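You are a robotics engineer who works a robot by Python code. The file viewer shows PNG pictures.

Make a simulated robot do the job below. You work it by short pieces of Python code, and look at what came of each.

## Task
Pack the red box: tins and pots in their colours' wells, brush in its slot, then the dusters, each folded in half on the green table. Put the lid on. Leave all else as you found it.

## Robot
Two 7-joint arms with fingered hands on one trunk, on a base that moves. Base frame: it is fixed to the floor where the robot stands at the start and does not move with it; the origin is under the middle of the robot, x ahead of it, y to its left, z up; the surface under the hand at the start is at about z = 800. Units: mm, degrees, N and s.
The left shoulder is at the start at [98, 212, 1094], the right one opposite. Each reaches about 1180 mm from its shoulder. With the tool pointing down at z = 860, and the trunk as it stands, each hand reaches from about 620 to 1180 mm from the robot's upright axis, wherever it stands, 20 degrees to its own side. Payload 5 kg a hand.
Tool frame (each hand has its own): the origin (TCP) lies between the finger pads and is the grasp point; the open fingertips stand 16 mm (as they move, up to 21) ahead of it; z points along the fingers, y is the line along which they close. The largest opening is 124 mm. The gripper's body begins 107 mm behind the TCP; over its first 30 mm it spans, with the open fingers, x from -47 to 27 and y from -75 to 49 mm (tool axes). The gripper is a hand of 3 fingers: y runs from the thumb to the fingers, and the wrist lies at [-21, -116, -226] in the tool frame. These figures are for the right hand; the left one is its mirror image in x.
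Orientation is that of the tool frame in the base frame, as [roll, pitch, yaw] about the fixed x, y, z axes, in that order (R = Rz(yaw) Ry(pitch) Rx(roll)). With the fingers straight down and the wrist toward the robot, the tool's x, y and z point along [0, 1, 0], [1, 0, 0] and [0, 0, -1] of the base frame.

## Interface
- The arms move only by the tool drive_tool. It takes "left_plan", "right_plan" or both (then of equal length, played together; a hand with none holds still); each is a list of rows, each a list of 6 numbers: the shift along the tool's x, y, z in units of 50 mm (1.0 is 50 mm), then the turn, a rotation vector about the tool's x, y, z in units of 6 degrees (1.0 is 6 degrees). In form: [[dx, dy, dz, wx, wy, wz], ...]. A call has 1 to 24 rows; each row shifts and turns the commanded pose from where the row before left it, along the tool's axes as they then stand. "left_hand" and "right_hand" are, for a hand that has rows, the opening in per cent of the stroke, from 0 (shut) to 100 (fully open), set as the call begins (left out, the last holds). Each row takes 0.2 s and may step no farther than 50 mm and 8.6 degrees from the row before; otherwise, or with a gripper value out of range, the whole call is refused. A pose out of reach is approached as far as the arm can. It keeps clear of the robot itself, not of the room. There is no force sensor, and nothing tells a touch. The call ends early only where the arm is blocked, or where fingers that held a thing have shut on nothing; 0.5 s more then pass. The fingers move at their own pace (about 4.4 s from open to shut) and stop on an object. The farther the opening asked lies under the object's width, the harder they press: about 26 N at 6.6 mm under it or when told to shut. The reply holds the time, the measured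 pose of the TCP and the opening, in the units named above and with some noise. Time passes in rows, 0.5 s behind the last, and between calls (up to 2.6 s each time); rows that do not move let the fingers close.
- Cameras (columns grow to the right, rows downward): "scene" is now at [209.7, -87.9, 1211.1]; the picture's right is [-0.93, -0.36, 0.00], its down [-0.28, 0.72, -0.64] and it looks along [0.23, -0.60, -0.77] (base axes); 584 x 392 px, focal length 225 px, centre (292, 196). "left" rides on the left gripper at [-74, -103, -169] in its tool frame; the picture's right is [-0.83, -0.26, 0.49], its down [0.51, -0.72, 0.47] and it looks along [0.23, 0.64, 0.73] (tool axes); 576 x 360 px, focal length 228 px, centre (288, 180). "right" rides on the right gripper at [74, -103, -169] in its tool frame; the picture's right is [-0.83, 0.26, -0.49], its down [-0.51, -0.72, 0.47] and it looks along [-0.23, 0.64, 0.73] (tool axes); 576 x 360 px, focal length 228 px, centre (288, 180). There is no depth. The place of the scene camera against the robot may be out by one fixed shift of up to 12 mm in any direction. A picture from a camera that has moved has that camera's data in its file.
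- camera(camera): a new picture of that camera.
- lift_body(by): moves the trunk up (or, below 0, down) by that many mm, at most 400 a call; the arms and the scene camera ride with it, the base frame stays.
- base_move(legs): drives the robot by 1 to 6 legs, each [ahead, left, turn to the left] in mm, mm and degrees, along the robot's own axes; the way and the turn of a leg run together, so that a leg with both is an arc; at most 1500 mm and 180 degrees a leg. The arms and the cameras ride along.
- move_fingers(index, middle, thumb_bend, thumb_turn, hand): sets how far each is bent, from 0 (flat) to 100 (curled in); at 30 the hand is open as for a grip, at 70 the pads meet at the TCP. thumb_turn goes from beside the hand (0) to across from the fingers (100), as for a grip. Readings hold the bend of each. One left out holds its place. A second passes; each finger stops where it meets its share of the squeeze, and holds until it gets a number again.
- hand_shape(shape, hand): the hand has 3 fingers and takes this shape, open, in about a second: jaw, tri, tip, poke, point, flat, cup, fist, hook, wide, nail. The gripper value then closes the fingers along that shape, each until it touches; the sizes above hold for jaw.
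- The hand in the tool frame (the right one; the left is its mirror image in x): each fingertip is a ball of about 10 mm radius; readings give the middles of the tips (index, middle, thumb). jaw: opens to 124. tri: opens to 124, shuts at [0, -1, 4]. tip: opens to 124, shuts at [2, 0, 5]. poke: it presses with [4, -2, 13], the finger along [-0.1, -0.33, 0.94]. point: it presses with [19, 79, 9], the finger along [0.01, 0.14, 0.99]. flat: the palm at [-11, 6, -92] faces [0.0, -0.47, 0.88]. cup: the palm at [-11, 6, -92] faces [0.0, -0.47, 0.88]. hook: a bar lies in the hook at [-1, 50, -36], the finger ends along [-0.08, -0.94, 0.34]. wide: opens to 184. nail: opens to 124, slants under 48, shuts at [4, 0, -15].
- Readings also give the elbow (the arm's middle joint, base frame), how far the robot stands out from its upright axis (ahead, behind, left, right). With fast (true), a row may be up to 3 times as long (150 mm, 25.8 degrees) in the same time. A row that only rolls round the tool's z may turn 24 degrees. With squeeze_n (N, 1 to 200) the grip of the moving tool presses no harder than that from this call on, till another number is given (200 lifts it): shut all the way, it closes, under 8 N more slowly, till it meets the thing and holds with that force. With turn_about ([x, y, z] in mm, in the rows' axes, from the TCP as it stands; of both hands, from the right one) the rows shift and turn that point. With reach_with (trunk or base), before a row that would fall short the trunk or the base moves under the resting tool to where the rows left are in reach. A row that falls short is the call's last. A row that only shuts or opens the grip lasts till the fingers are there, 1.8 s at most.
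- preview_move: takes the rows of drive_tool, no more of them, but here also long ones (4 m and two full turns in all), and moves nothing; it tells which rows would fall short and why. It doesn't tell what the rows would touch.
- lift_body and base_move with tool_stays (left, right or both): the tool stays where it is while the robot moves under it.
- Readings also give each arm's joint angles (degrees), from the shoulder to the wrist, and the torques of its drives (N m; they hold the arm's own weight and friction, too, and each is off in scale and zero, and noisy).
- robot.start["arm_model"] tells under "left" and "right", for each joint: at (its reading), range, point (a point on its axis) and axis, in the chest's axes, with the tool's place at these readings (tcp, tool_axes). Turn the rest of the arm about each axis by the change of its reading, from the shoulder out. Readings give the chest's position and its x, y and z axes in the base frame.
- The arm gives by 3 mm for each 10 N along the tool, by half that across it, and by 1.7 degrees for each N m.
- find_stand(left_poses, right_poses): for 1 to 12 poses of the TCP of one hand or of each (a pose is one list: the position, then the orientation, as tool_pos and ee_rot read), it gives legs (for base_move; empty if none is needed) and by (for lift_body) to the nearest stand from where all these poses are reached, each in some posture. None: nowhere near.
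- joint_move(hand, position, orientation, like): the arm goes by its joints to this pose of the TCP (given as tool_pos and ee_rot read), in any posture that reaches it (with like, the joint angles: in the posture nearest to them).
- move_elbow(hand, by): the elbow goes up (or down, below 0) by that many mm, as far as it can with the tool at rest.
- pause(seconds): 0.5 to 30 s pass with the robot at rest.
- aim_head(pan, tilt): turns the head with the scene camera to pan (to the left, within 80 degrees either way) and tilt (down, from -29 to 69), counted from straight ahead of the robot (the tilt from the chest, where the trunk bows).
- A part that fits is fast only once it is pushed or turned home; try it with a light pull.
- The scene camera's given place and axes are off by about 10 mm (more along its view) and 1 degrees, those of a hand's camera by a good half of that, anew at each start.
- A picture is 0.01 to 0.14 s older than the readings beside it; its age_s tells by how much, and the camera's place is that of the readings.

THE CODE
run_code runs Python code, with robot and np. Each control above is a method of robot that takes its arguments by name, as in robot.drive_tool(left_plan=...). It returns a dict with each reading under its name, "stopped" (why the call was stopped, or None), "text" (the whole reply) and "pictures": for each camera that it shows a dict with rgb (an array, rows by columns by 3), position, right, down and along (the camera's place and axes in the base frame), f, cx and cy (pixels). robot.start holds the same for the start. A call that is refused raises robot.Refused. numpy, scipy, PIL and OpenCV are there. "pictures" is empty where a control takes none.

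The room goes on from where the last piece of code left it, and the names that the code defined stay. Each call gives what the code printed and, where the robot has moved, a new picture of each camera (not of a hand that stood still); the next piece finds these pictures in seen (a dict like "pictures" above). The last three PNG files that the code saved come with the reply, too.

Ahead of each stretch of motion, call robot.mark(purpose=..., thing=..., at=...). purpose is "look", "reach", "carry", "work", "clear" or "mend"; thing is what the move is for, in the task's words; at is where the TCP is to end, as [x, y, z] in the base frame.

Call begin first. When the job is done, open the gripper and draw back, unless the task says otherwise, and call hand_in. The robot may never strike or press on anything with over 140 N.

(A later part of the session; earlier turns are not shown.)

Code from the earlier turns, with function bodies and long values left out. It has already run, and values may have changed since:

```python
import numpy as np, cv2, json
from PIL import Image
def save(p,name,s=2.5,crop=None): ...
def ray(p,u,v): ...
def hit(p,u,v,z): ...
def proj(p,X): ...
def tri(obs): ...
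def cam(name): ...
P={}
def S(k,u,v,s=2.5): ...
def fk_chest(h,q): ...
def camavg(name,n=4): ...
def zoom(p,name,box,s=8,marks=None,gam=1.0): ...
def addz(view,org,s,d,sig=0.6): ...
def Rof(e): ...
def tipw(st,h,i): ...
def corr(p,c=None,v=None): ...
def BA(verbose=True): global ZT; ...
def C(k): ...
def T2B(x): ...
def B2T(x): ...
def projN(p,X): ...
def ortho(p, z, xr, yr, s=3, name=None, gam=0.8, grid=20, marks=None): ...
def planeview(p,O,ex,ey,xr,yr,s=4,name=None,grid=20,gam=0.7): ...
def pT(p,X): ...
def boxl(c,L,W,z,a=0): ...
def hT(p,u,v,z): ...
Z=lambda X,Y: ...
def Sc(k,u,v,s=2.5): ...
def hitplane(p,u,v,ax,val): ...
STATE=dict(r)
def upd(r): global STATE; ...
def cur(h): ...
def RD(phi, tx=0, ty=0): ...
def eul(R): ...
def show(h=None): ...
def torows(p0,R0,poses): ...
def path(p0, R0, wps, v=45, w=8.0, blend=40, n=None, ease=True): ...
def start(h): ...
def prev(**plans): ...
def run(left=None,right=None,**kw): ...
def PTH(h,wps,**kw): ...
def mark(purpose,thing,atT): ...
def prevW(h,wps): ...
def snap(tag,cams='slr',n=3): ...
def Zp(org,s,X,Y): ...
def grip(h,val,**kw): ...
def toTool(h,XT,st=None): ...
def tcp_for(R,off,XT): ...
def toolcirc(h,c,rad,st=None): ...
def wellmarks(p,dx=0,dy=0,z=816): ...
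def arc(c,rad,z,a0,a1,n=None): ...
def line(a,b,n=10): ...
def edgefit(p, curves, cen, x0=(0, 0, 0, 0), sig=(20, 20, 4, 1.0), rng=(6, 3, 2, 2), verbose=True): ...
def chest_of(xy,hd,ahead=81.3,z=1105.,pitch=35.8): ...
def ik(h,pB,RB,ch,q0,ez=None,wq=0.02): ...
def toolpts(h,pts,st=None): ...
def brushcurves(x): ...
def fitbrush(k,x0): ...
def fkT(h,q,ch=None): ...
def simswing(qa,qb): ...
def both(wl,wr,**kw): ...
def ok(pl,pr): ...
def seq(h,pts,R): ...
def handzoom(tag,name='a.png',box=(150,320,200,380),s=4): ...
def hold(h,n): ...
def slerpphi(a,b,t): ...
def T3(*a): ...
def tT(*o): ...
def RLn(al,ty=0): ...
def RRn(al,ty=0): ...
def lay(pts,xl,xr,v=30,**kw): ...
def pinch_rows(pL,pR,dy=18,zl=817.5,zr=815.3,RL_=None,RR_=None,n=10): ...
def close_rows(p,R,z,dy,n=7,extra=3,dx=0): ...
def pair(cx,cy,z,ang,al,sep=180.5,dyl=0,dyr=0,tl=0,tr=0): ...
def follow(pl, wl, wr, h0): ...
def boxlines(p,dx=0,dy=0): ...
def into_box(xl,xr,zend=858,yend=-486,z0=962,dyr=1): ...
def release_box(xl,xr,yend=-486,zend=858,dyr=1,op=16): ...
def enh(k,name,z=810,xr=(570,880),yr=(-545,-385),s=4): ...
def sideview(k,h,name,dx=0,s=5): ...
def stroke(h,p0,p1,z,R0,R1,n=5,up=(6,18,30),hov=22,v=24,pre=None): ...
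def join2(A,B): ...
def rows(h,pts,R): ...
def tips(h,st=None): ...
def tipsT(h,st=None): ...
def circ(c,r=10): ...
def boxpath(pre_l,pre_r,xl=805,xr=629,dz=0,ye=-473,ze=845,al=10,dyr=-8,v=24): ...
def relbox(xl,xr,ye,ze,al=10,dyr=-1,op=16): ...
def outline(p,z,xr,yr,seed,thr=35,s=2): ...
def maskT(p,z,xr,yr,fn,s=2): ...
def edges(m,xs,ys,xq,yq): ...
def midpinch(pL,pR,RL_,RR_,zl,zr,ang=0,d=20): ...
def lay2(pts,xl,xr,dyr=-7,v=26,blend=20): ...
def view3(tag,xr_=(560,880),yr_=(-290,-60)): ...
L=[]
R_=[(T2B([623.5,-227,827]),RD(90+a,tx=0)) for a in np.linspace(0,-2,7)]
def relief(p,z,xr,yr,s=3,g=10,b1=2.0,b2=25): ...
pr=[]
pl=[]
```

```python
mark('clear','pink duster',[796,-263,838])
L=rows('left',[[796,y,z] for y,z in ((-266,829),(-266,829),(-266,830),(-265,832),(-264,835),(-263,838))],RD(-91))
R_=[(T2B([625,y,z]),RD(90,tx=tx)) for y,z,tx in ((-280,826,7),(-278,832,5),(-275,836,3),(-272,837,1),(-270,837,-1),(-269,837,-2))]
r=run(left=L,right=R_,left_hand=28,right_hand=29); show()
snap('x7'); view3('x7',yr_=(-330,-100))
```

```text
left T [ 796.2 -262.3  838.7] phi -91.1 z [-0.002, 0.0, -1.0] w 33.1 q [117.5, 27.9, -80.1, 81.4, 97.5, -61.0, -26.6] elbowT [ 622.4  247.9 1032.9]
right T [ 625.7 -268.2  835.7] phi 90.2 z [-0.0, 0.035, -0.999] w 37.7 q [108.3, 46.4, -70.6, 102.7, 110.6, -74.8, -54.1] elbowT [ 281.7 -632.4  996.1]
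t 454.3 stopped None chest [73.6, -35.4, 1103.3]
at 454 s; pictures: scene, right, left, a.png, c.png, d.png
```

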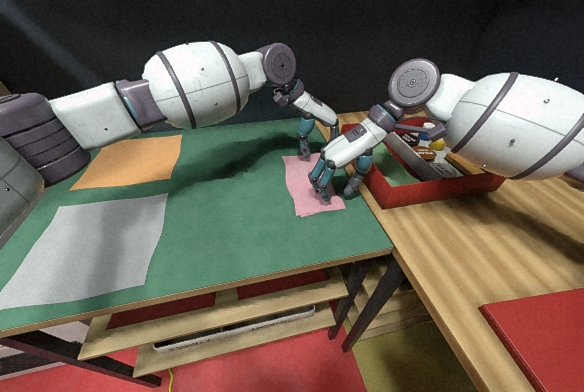

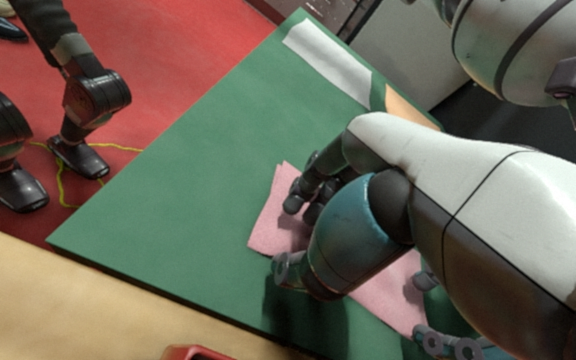

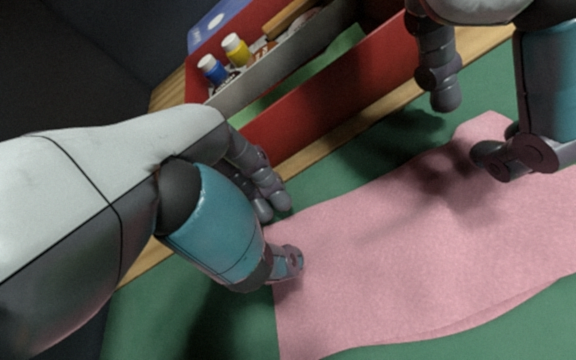

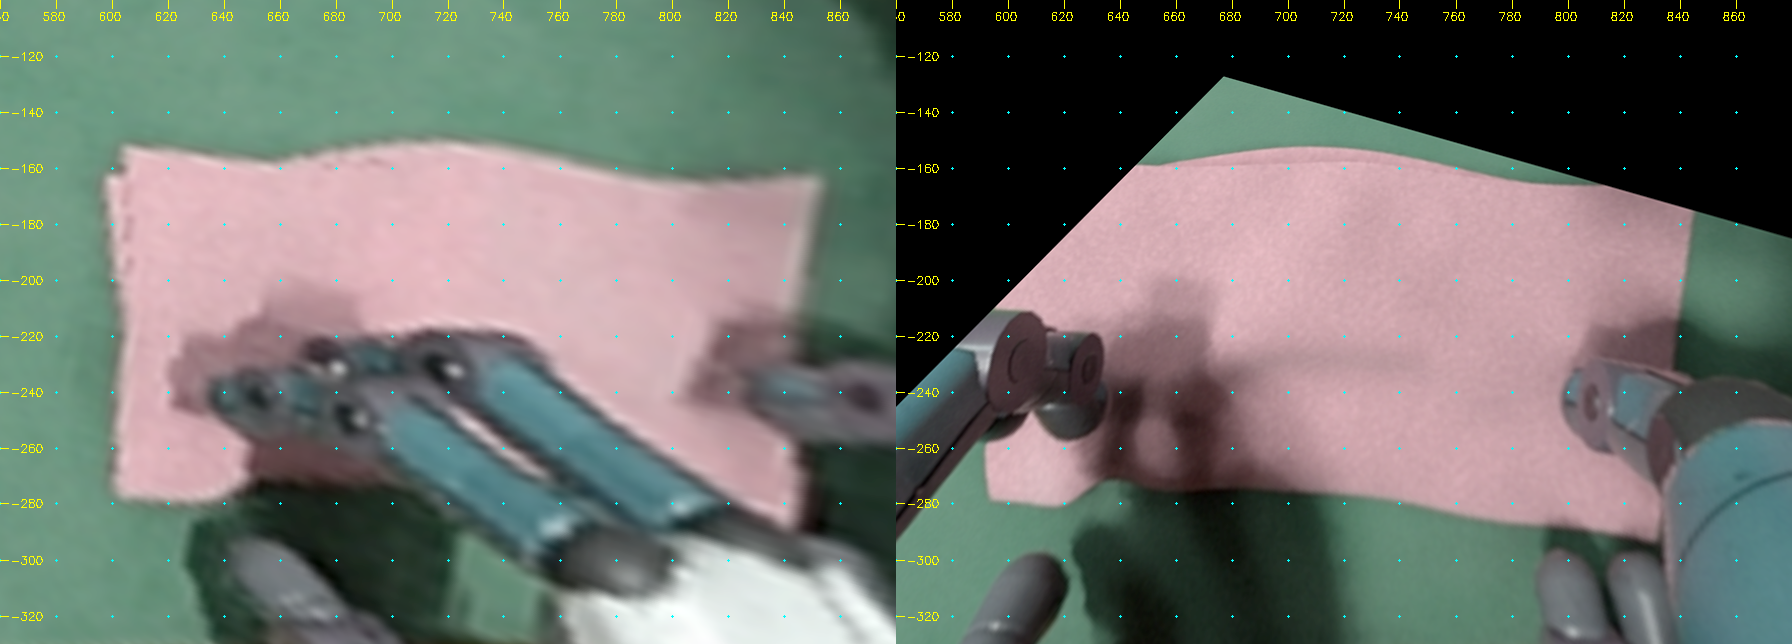

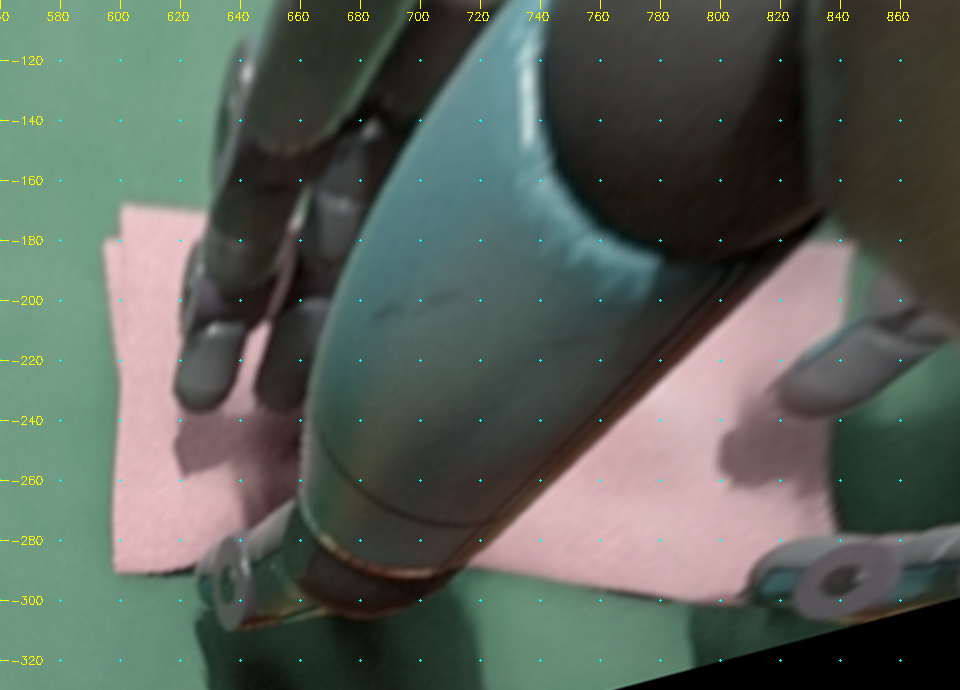

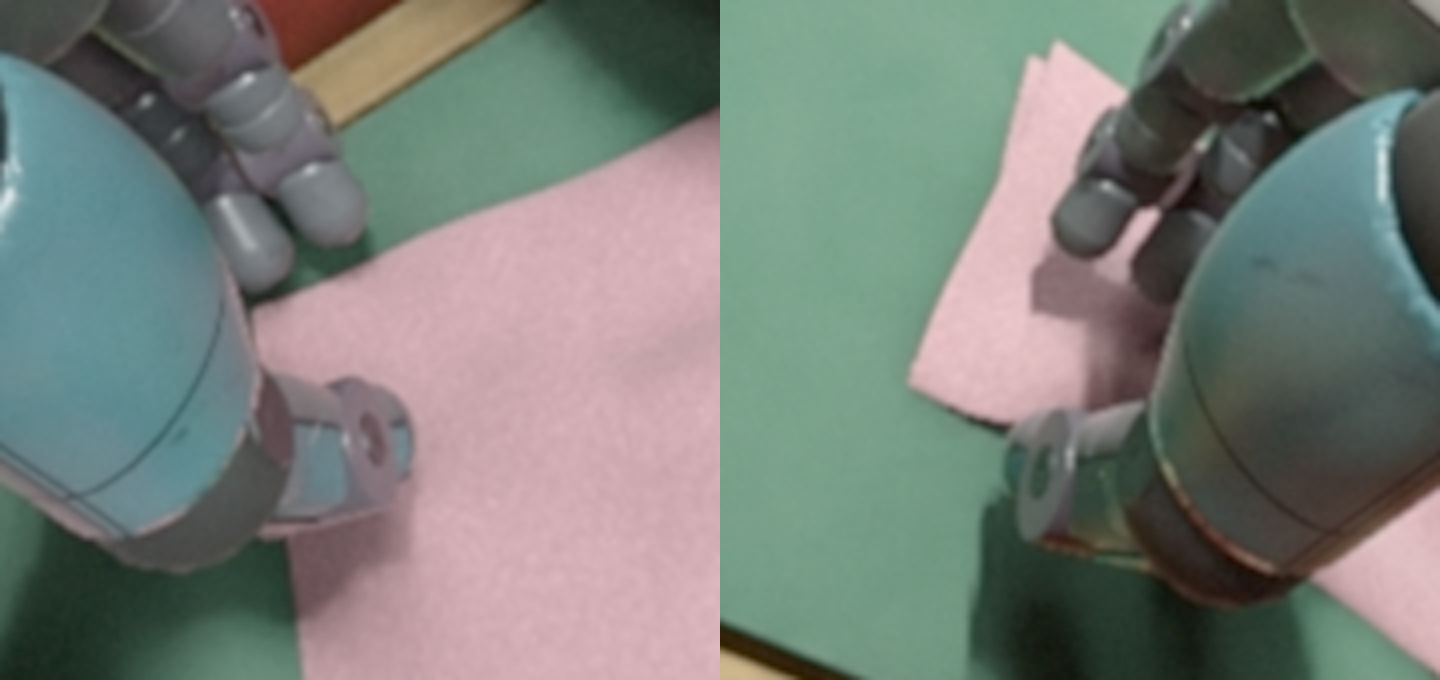

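```python
RLc=RD(-93,tx=-1.2); RRc=RD(90,tx=-2.4)
pL=np.array([798,-270.]); pR=np.array([625,-268.])
mark('reach','pink duster',[*pL,816.5])
pl,pr=both([([798,-269,830],RLc),([*pL,816.5],RLc)],[([*pR,814.8],RRc)],v=9,blend=4)
r=run(left=pl,right=pr); show()
snap('x8'); handzoom('x8','a.png')
L=close_rows(pL,RLc,816.5,11,n=6,extra=3,dx=0.5); R_=close_rows(pR,RRc,814.8,11,n=6,extra=3)
eL=pL+[.5,11]; eR=pR+[0,11]
L+=rows('left',[[*eL,z] for z in (821,828,838,850)],RLc); R_+=rows('right',[[*eR,z] for z in (819,827,838,850)],RRc)
r=run(left=L,right=R_,left_hand=0,right_hand=0,squeeze_n=20); show(); print(STATE['left_fingertips'],STATE['right_fingertips'])
snap('x9'); handzoom('x9','d.png')
a=[ortho(P[k+'x9'],zz,(560,880),(-330,-100),s=2.8) for k,zz in (('s',805),('l',809))]
Image.fromarray(np.hstack(a)).save('c.png')
```

```text
left T [ 797.9 -268.7  821.6] phi -92.9 z [-0.003, -0.017, -1.0] w 33.3 q [116.2, 27.0, -80.5, 79.5, 98.9, -59.7, -30.5] elbowT [ 621.7  240.5 1024.2]
right T [ 625.3 -267.8  819.6] phi 90.2 z [0.005, 0.033, -0.999] w 38.6 q [107.7, 46.6, -71.9, 102.5, 110.0, -73.4, -55.2] elbowT [ 279.5 -632.8  992.2]
t 455.5 stopped None chest [72.3, -34.8, 1104.0]
left T [ 798.  -258.6  850.5] phi -93.2 z [-0.001, -0.017, -1.0] w 0.0 q [118.0, 28.4, -79.7, 81.0, 100.0, -61.4, -29.8] elbowT [ 622.  252. 1038.]
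right T [ 625.6 -256.3  848.2] phi 90.2 z [0.002, 0.042, -0.999] w 0.0 q [109.7, 45.9, -71.2, 103.3, 111.3, -74.2, -52.7] elbowT [ 286.2 -630.4 1002.9]
t 458.7 stopped None chest [73.4, -35.6, 1103.0]
[[-6.0, -0.6, 4.1], [15.2, -1.2, 2.4], [0.4, -17.2, 2.7]] [[13.6, -3.1, 3.8], [-15.0, 0.8, 4.2], [-2.1, -13.8, 3.7]]
at 460 s; pictures: scene, right, left, a.png, d.png, c.png
```

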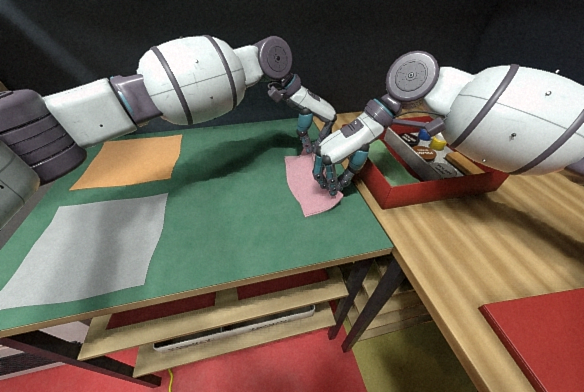

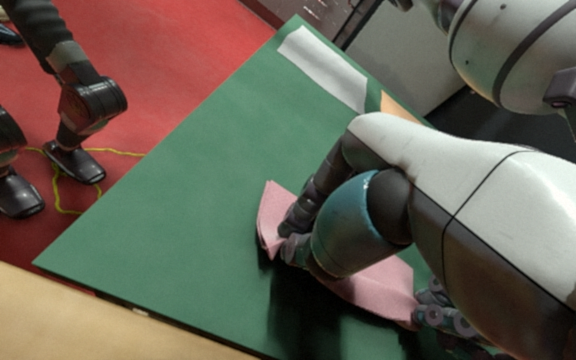

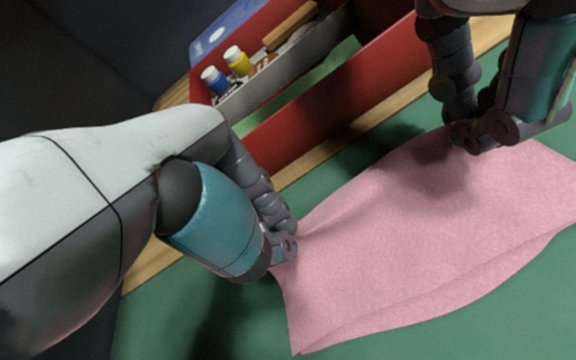

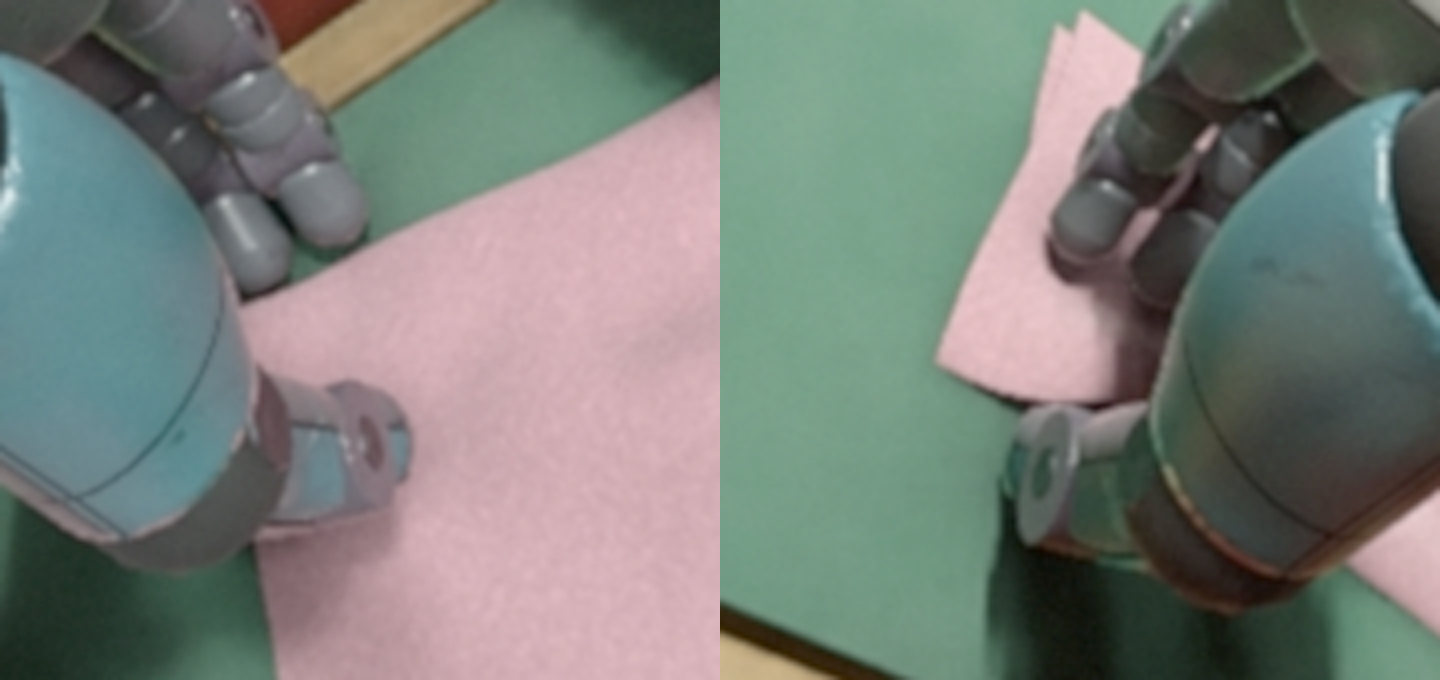

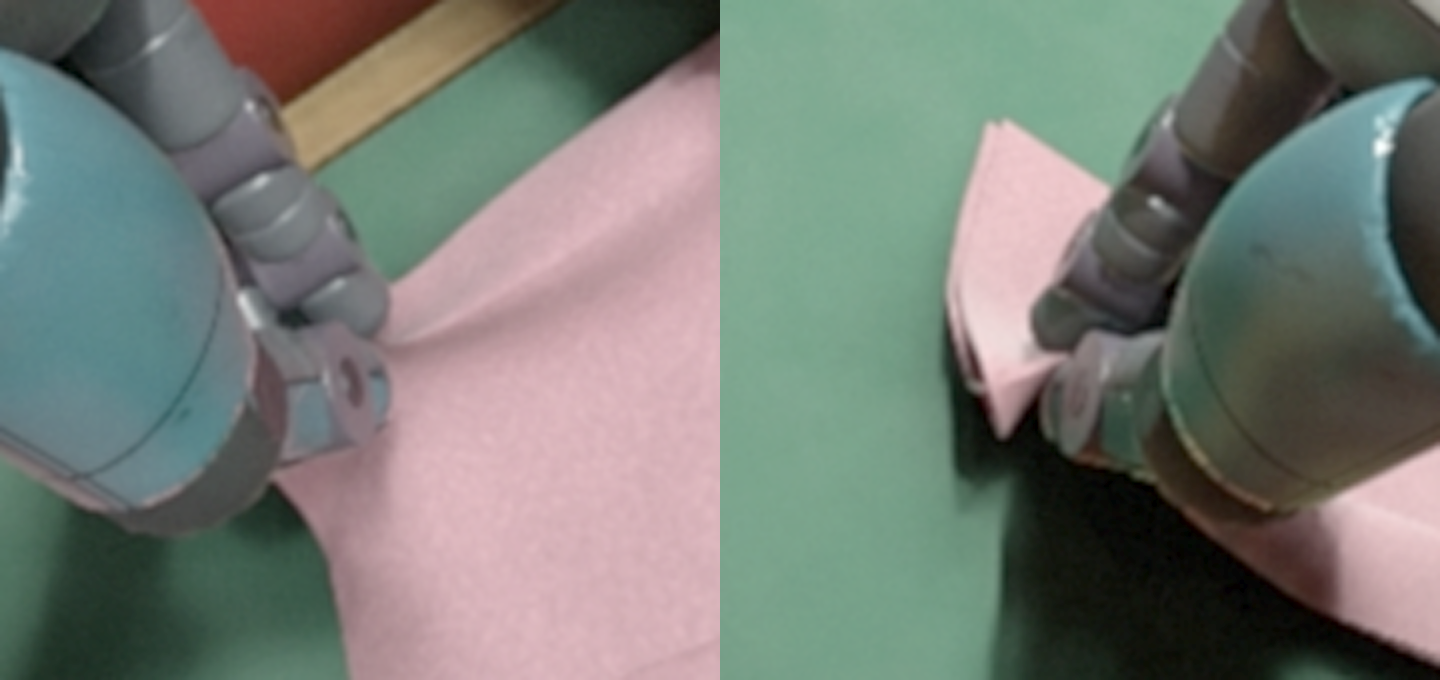

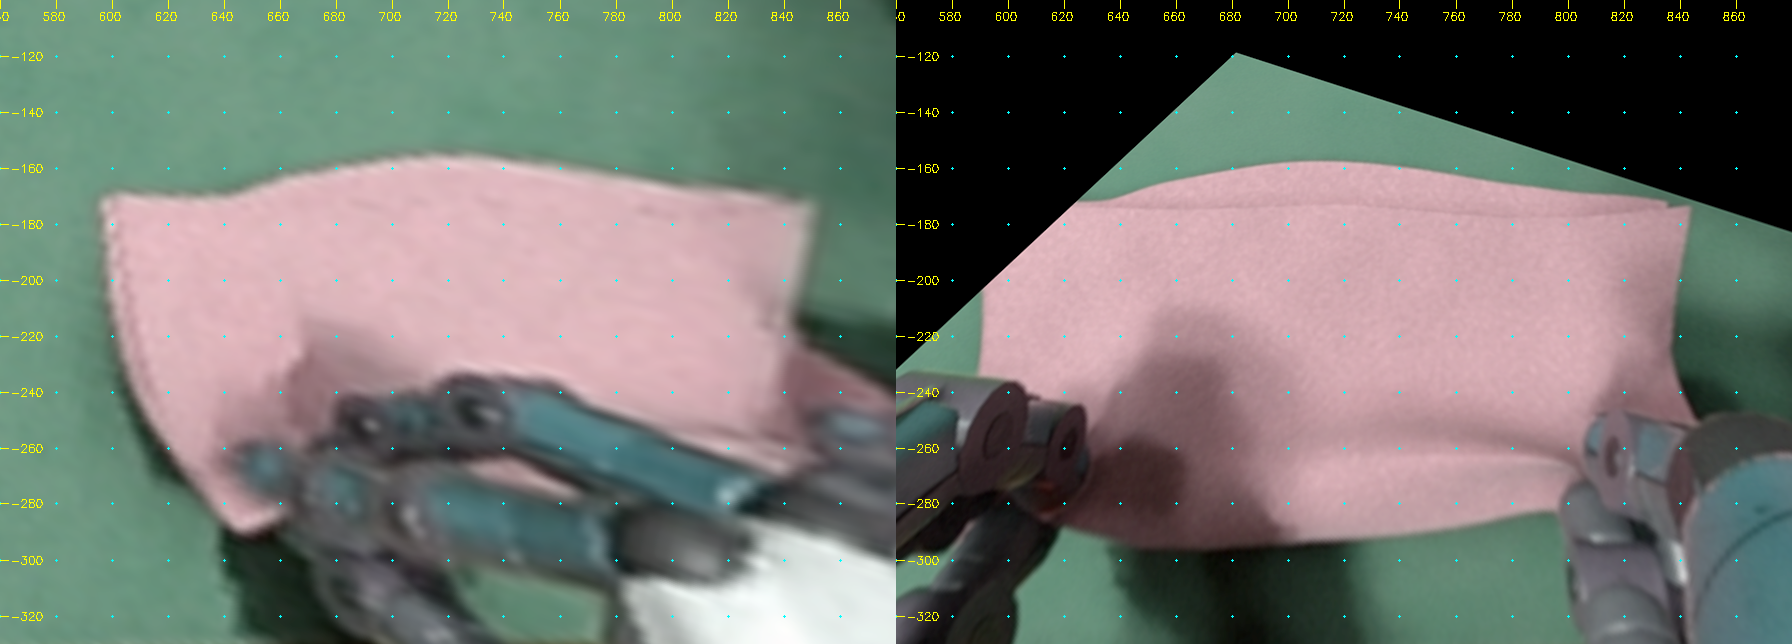

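```python
pl,pr=boxpath([([797.5,-272,900],RD(-92)),([797,-315,930],RD(-90,tx=2))],[([626.5,-269,900],RD(90,tx=-1.5)),([627.5,-311,930],RRn(2))],xl=797,xr=628,dz=3,ye=-482,dyr=6)
good=ok(pl,pr); print(len(pl),good,[round(float(np.linalg.norm(a[0]-b[0])),1) for a,b in zip(pl,pr)])
mark('carry','pink duster',[797,-482,848])
if good:
    r=run(left=pl,right=pr); show()
    snap('w1')
    zoom(P['sw1'],'a.png',(330,90,520,220),s=7,gam=0.8)
    Image.fromarray(np.hstack([cv2.resize(P[k+'w1']['rgb'],None,fx=1.6,fy=1.6,interpolation=cv2.INTER_CUBIC) for k in 'lr'])).save('c.png')
```

```text
14 True [173.0, 172.1, 171.0, 170.3, 169.7, 169.4, 169.2, 169.1, 169.1, 169.1, 169.1, 169.1, 169.1, 169.1]
left T [ 797.4 -481.3  848.2] phi -90.2 z [-0.001, 0.175, -0.985] w 0.0 q [124.0, -6.5, -84.8, 40.4, 97.9, -68.5, -30.3] elbowT [ 581.8  -32.9 1078. ]
right T [ 629.3 -475.7  847.1] phi 90.2 z [-0.002, 0.177, -0.984] w 0.0 q [105.4, 55.4, -64.3, 83.8, 124.1, -88.2, -78.4] elbowT [ 212.5 -667.7 1001.1]
t 465.8 stopped None chest [73.6, -35.5, 1102.5]
at 467 s; pictures: scene, right, left, a.png, c.png
```

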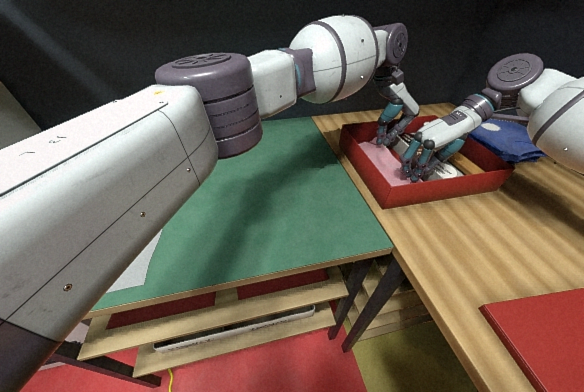

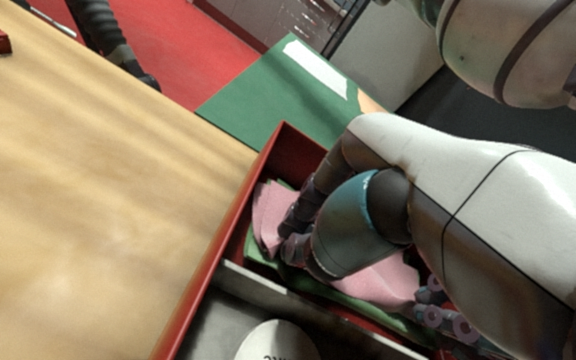

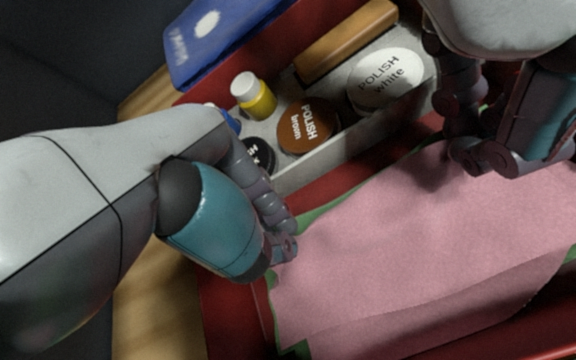

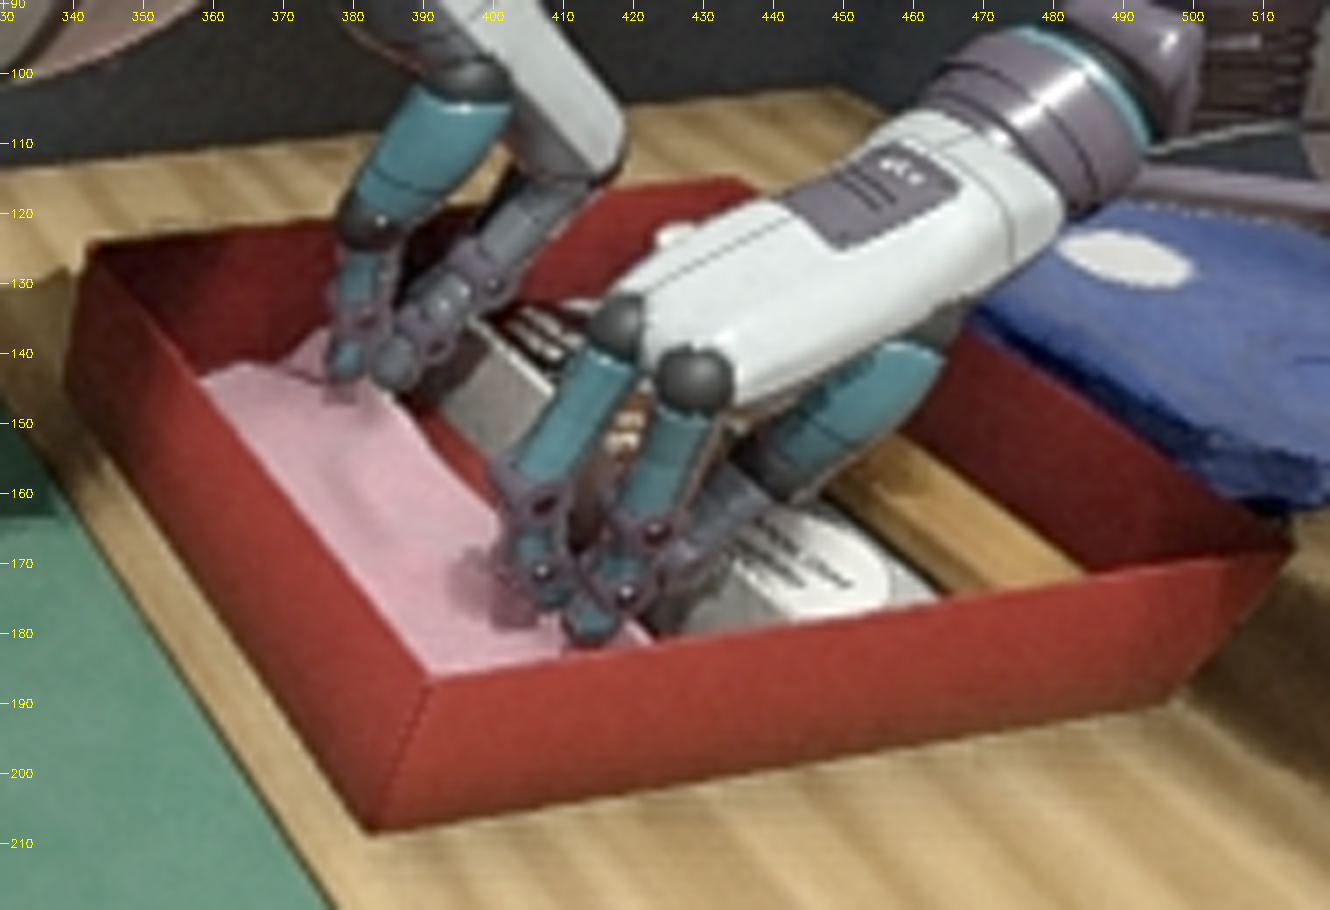

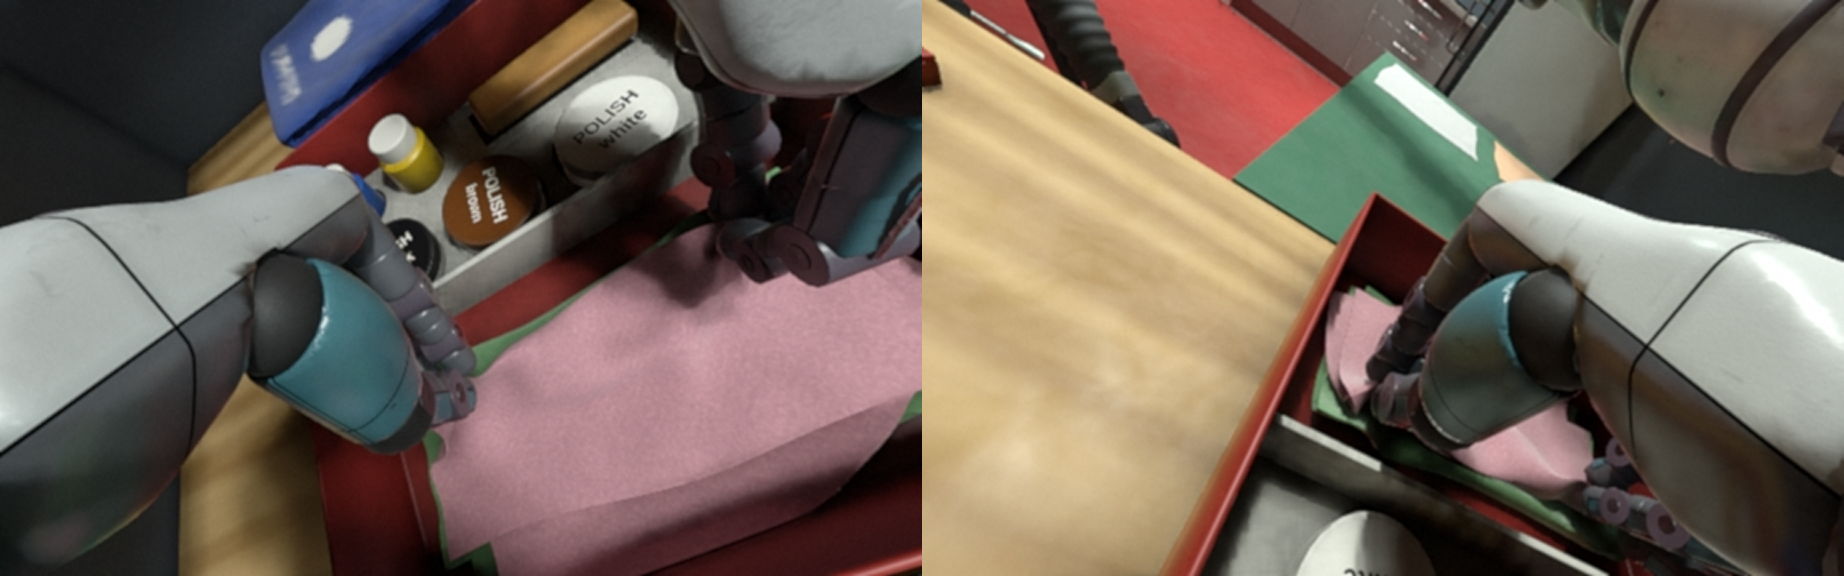

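```python
mark('clear','pink duster',[797,-462,928])
def relbox2(xl,xr,ye,ze,al=10,dyr=6,op=16,sl=8,sr=2):
    f=[.35,.7,1,1,1,1,1,1,1]; up=[.5,1.5,3,5,10,22,42,66,80]; back=[0,0,0,0,0,1,4,10,14]
    L=[(T2B([xl,ye+sl*a+b,ze+u_]),RLn(al)) for a,u_,b in zip(f,up,back)]
    R_=[(T2B([xr,ye+dyr+sr*a+b,ze+u_]),RRn(al)) for a,u_,b in zip(f,up,back)]
    return run(left=L,right=R_,left_hand=op,right_hand=op)
r=relbox2(797,628,-482,848); show()
snap('w2')
zoom(P['sw2'],'a.png',(330,90,520,220),s=7,gam=0.8)
a=[ortho(P[k+'w2'],818,(560,890),(-560,-340),s=2.8,gam=0.7) for k in 'lr']
Image.fromarray(np.hstack(a)).save('c.png')
```

```text
left T [ 797.2 -459.9  928.7] phi -90.2 z [0.0, 0.174, -0.985] w 20.9 q [128.6, -3.2, -82.7, 45.0, 99.1, -72.9, -27.7] elbowT [ 592.4   -8.8 1119. ]
right T [ 628.7 -459.6  927.9] phi 90.2 z [-0.002, 0.175, -0.985] w 20.6 q [111.2, 55.1, -63.5, 85.7, 126.2, -90.8, -72.0] elbowT [ 222.1 -668.9 1032.1]
t 469.9 stopped None chest [73.5, -35.9, 1104.0]
at 470 s; pictures: scene, right, left, a.png, c.png
```

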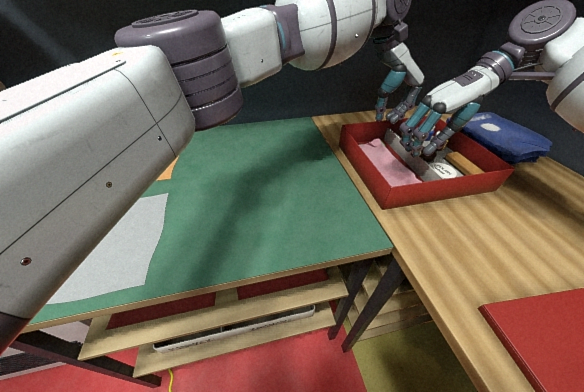

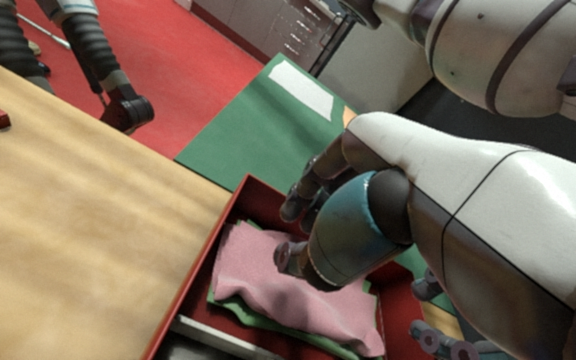

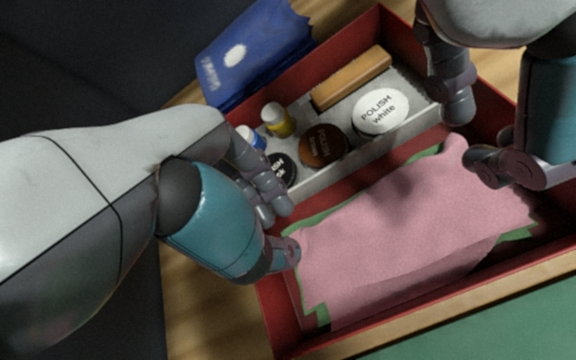

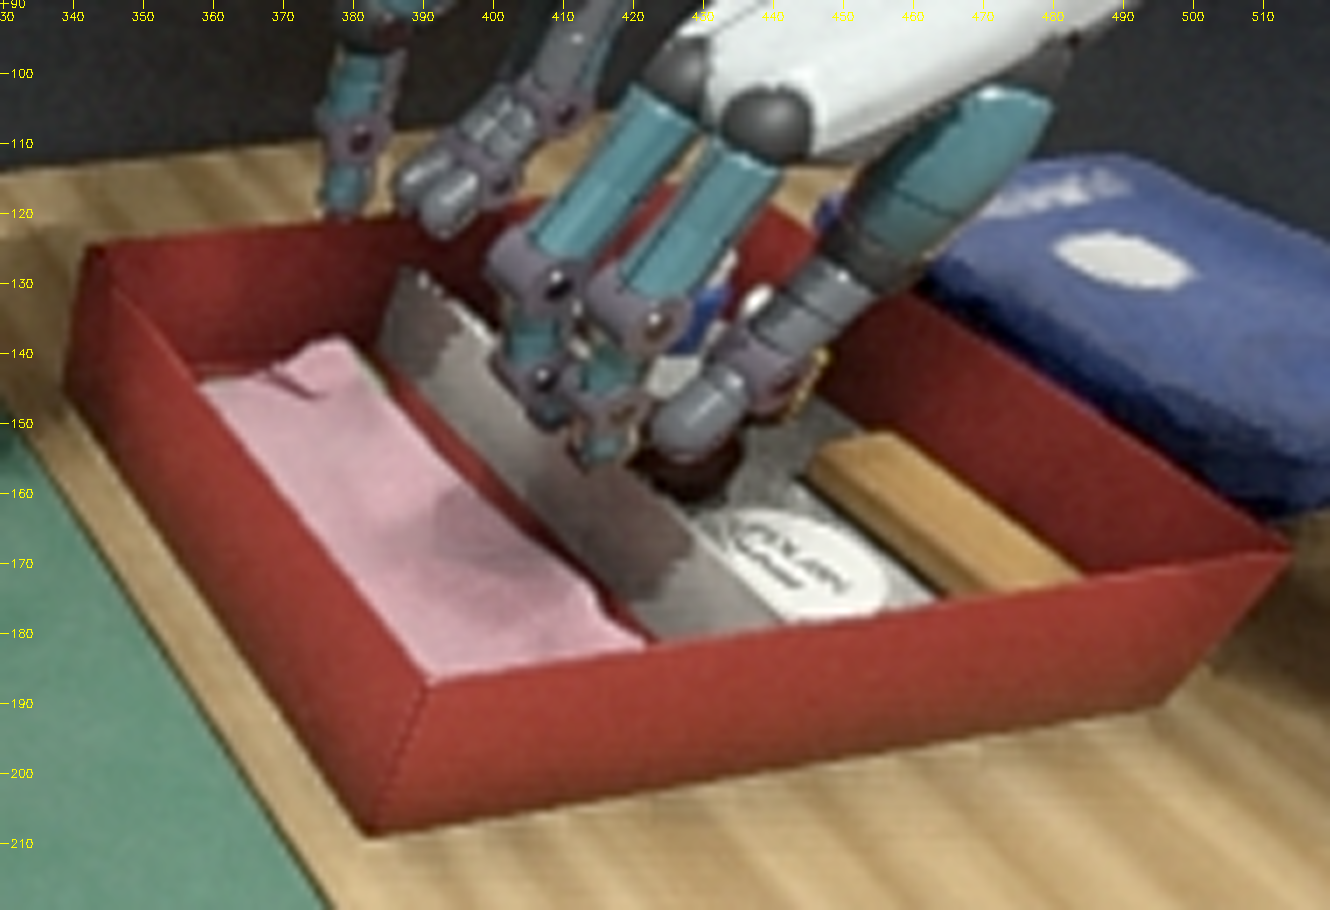

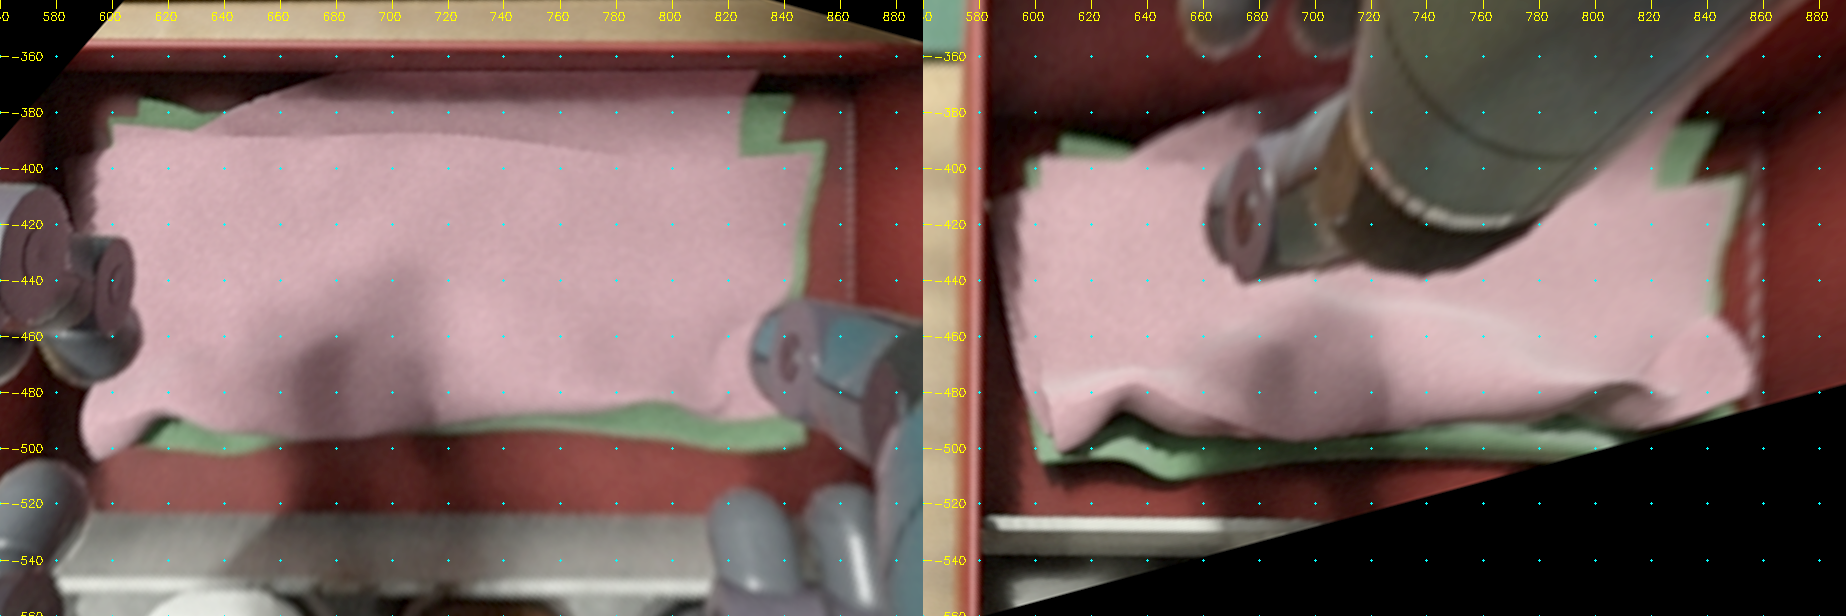

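```python
zoom(P['lw2'],'a.png',(270,210,440,350),s=8,gam=0.6)
zoom(P['rw2'],'c.png',(310,250,420,360),s=9,gam=0.6)
```

```text
at 470 s; pictures: a.png, c.png
```

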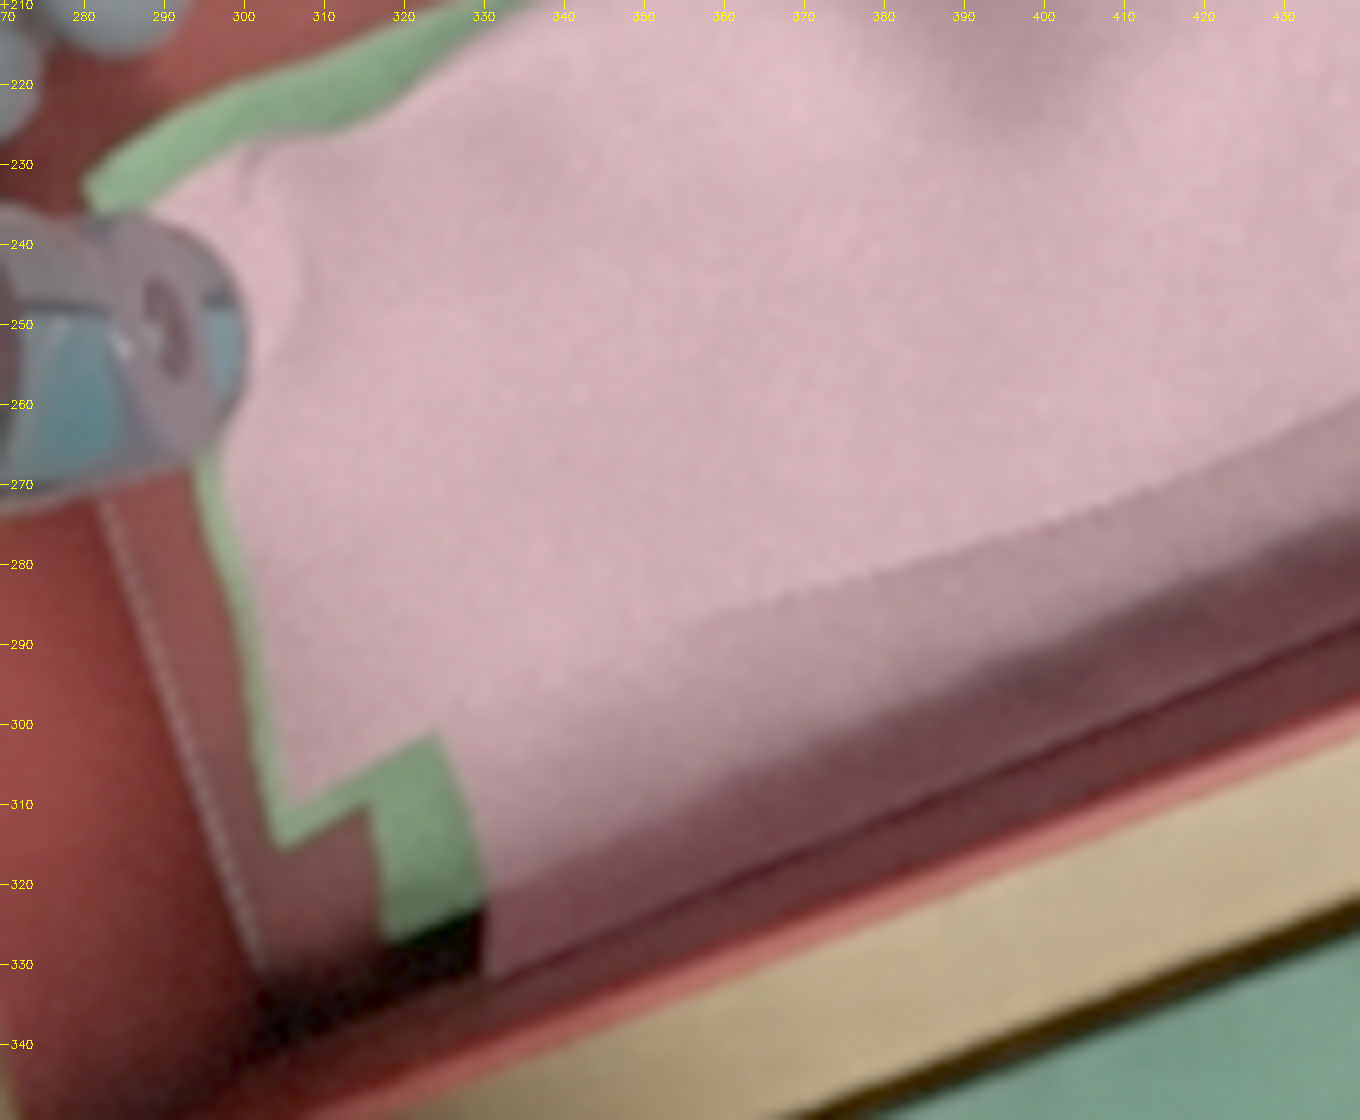

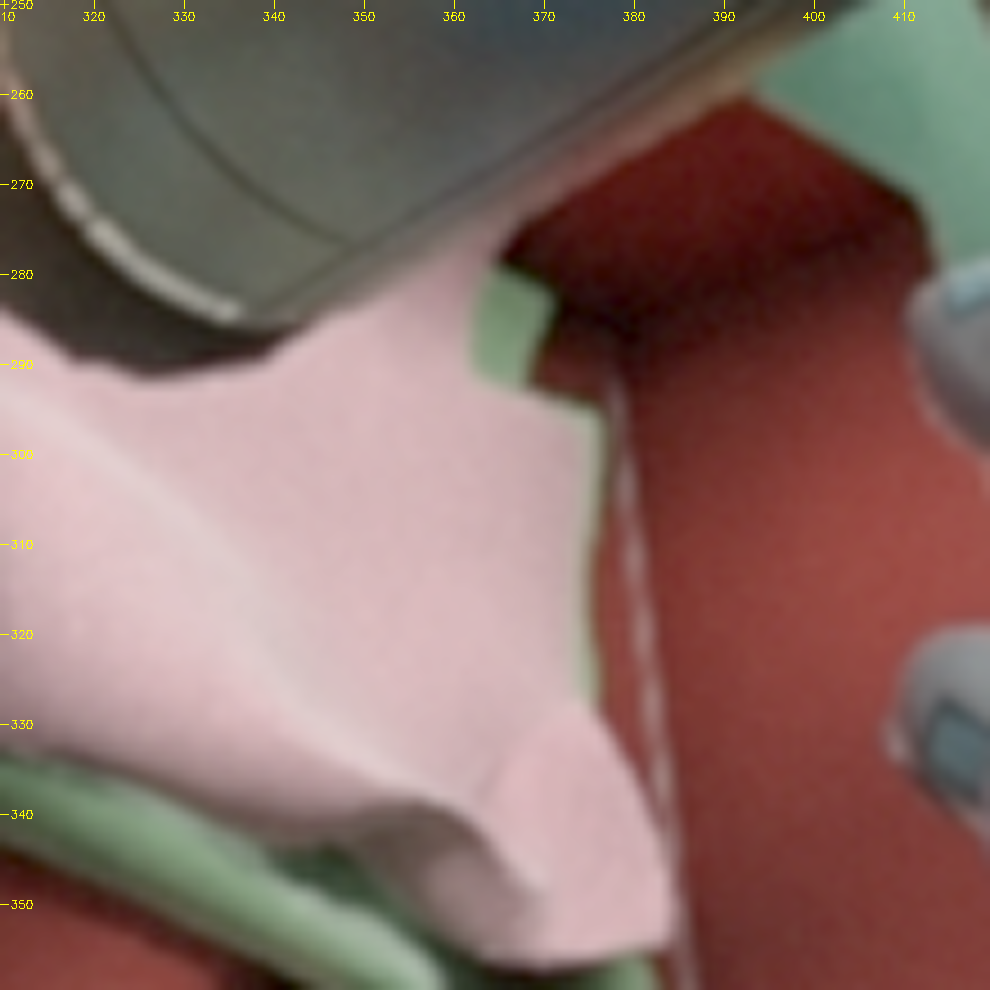

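```python
Rs=RD(-108,tx=-13); off=np.array([0,-27,4.3])
p0=tcp_for(Rs,off,[834,-426,821]); p1=tcp_for(Rs,off,[831,-403.5,821])
for p in (p0,p1): print(p,[B2T(T2B(p)+Rs@np.array(o)).round().tolist() for o in ([-9,26,5],[15,26,5],[15,56,-40],[0,-51,-40])])
mark('work','pink duster',p1)
ap,mid,end=stroke('left',p0,p1,p0[2],Rs,Rs,n=4,up=(6,18),hov=26,v=22,pre=[([p0[0]-6,p0[1]-3,895],RD(-104,tx=-8))])
end+=[(T2B([p1[0]-2,p1[1]-4,p1[2]+42]),Rs),(T2B([p1[0]-6,p1[1]-12,p1[2]+70]),RD(-103,tx=-8)),(T2B([p1[0]-12,p1[1]-18,p1[2]+92]),RD(-98,tx=-2))]
pl=ap+mid+end; print(len(pl)); print(robot.preview_move(left_plan=torows(*start('left'),pl))['text'][:300])
```

```text
[ 826.2 -450.1  831.3] [[809.0, -472.0, 832.0], [832.0, -480.0, 832.0], [826.0, -498.0, 883.0], [844.0, -394.0, 859.0]]
[ 823.2 -427.6  831.3] [[806.0, -450.0, 832.0], [829.0, -457.0, 832.0], [823.0, -476.0, 883.0], [841.0, -372.0, 859.0]]
18
every row is in reach
left fingertips at the last pose, as now bent (base frame): [[703.0, -602.0, 920.0], [725.0, -608.0, 919.0], [723.0, -565.0, 919.0]]
at 470 s; pictures: scene
```

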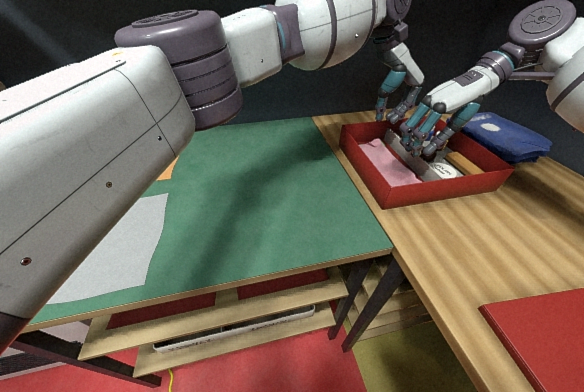

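```python
Rs=RD(-108,tx=-17)
p0=tcp_for(Rs,off,[834,-427,821]); p1=tcp_for(Rs,off,[831,-405.5,821])
mark('work','pink duster',p1)
ap,mid,end=stroke('left',p0,p1,p0[2],Rs,Rs,n=4,up=(6,18),hov=26,v=26,pre=[([p0[0]-6,p0[1]-3,895],RD(-104,tx=-11))])
end+=[(T2B([p1[0]-2,p1[1]-4,p1[2]+42]),Rs),(T2B([p1[0]-6,p1[1]-10,p1[2]+70]),RD(-104,tx=-11)),(T2B([p1[0]-12,p1[1]-12,p1[2]+92]),RD(-99,tx=-5))]
pl=ap+mid+end
r=run(left=pl,left_hand=26); show()
snap('w3')
zoom(P['sw3'],'a.png',(330,90,520,220),s=7,gam=0.8)
a=[ortho(P[k+'w3'],818,(560,890),(-560,-340),s=2.8,gam=0.7) for k in 'lr']
Image.fromarray(np.hstack(a)).save('c.png')
```

```text
left T [ 811.5 -440.1  925.4] phi -99.1 z [-0.012, -0.088, -0.996] w 31.9 q [122.4, 4.9, -74.3, 52.5, 104.0, -66.6, -40.8] elbowT [ 614.9   56.6 1071.1]
right T [ 628.3 -459.4  927.4] phi 90.2 z [-0.002, 0.175, -0.985] w 20.6 q [111.2, 55.1, -63.4, 85.8, 126.2, -90.8, -72.0] elbowT [ 223.1 -668.7 1031.1]
t 473.8 stopped None chest [73.4, -35.5, 1102.9]
at 474 s; pictures: scene, left, a.png, c.png
```

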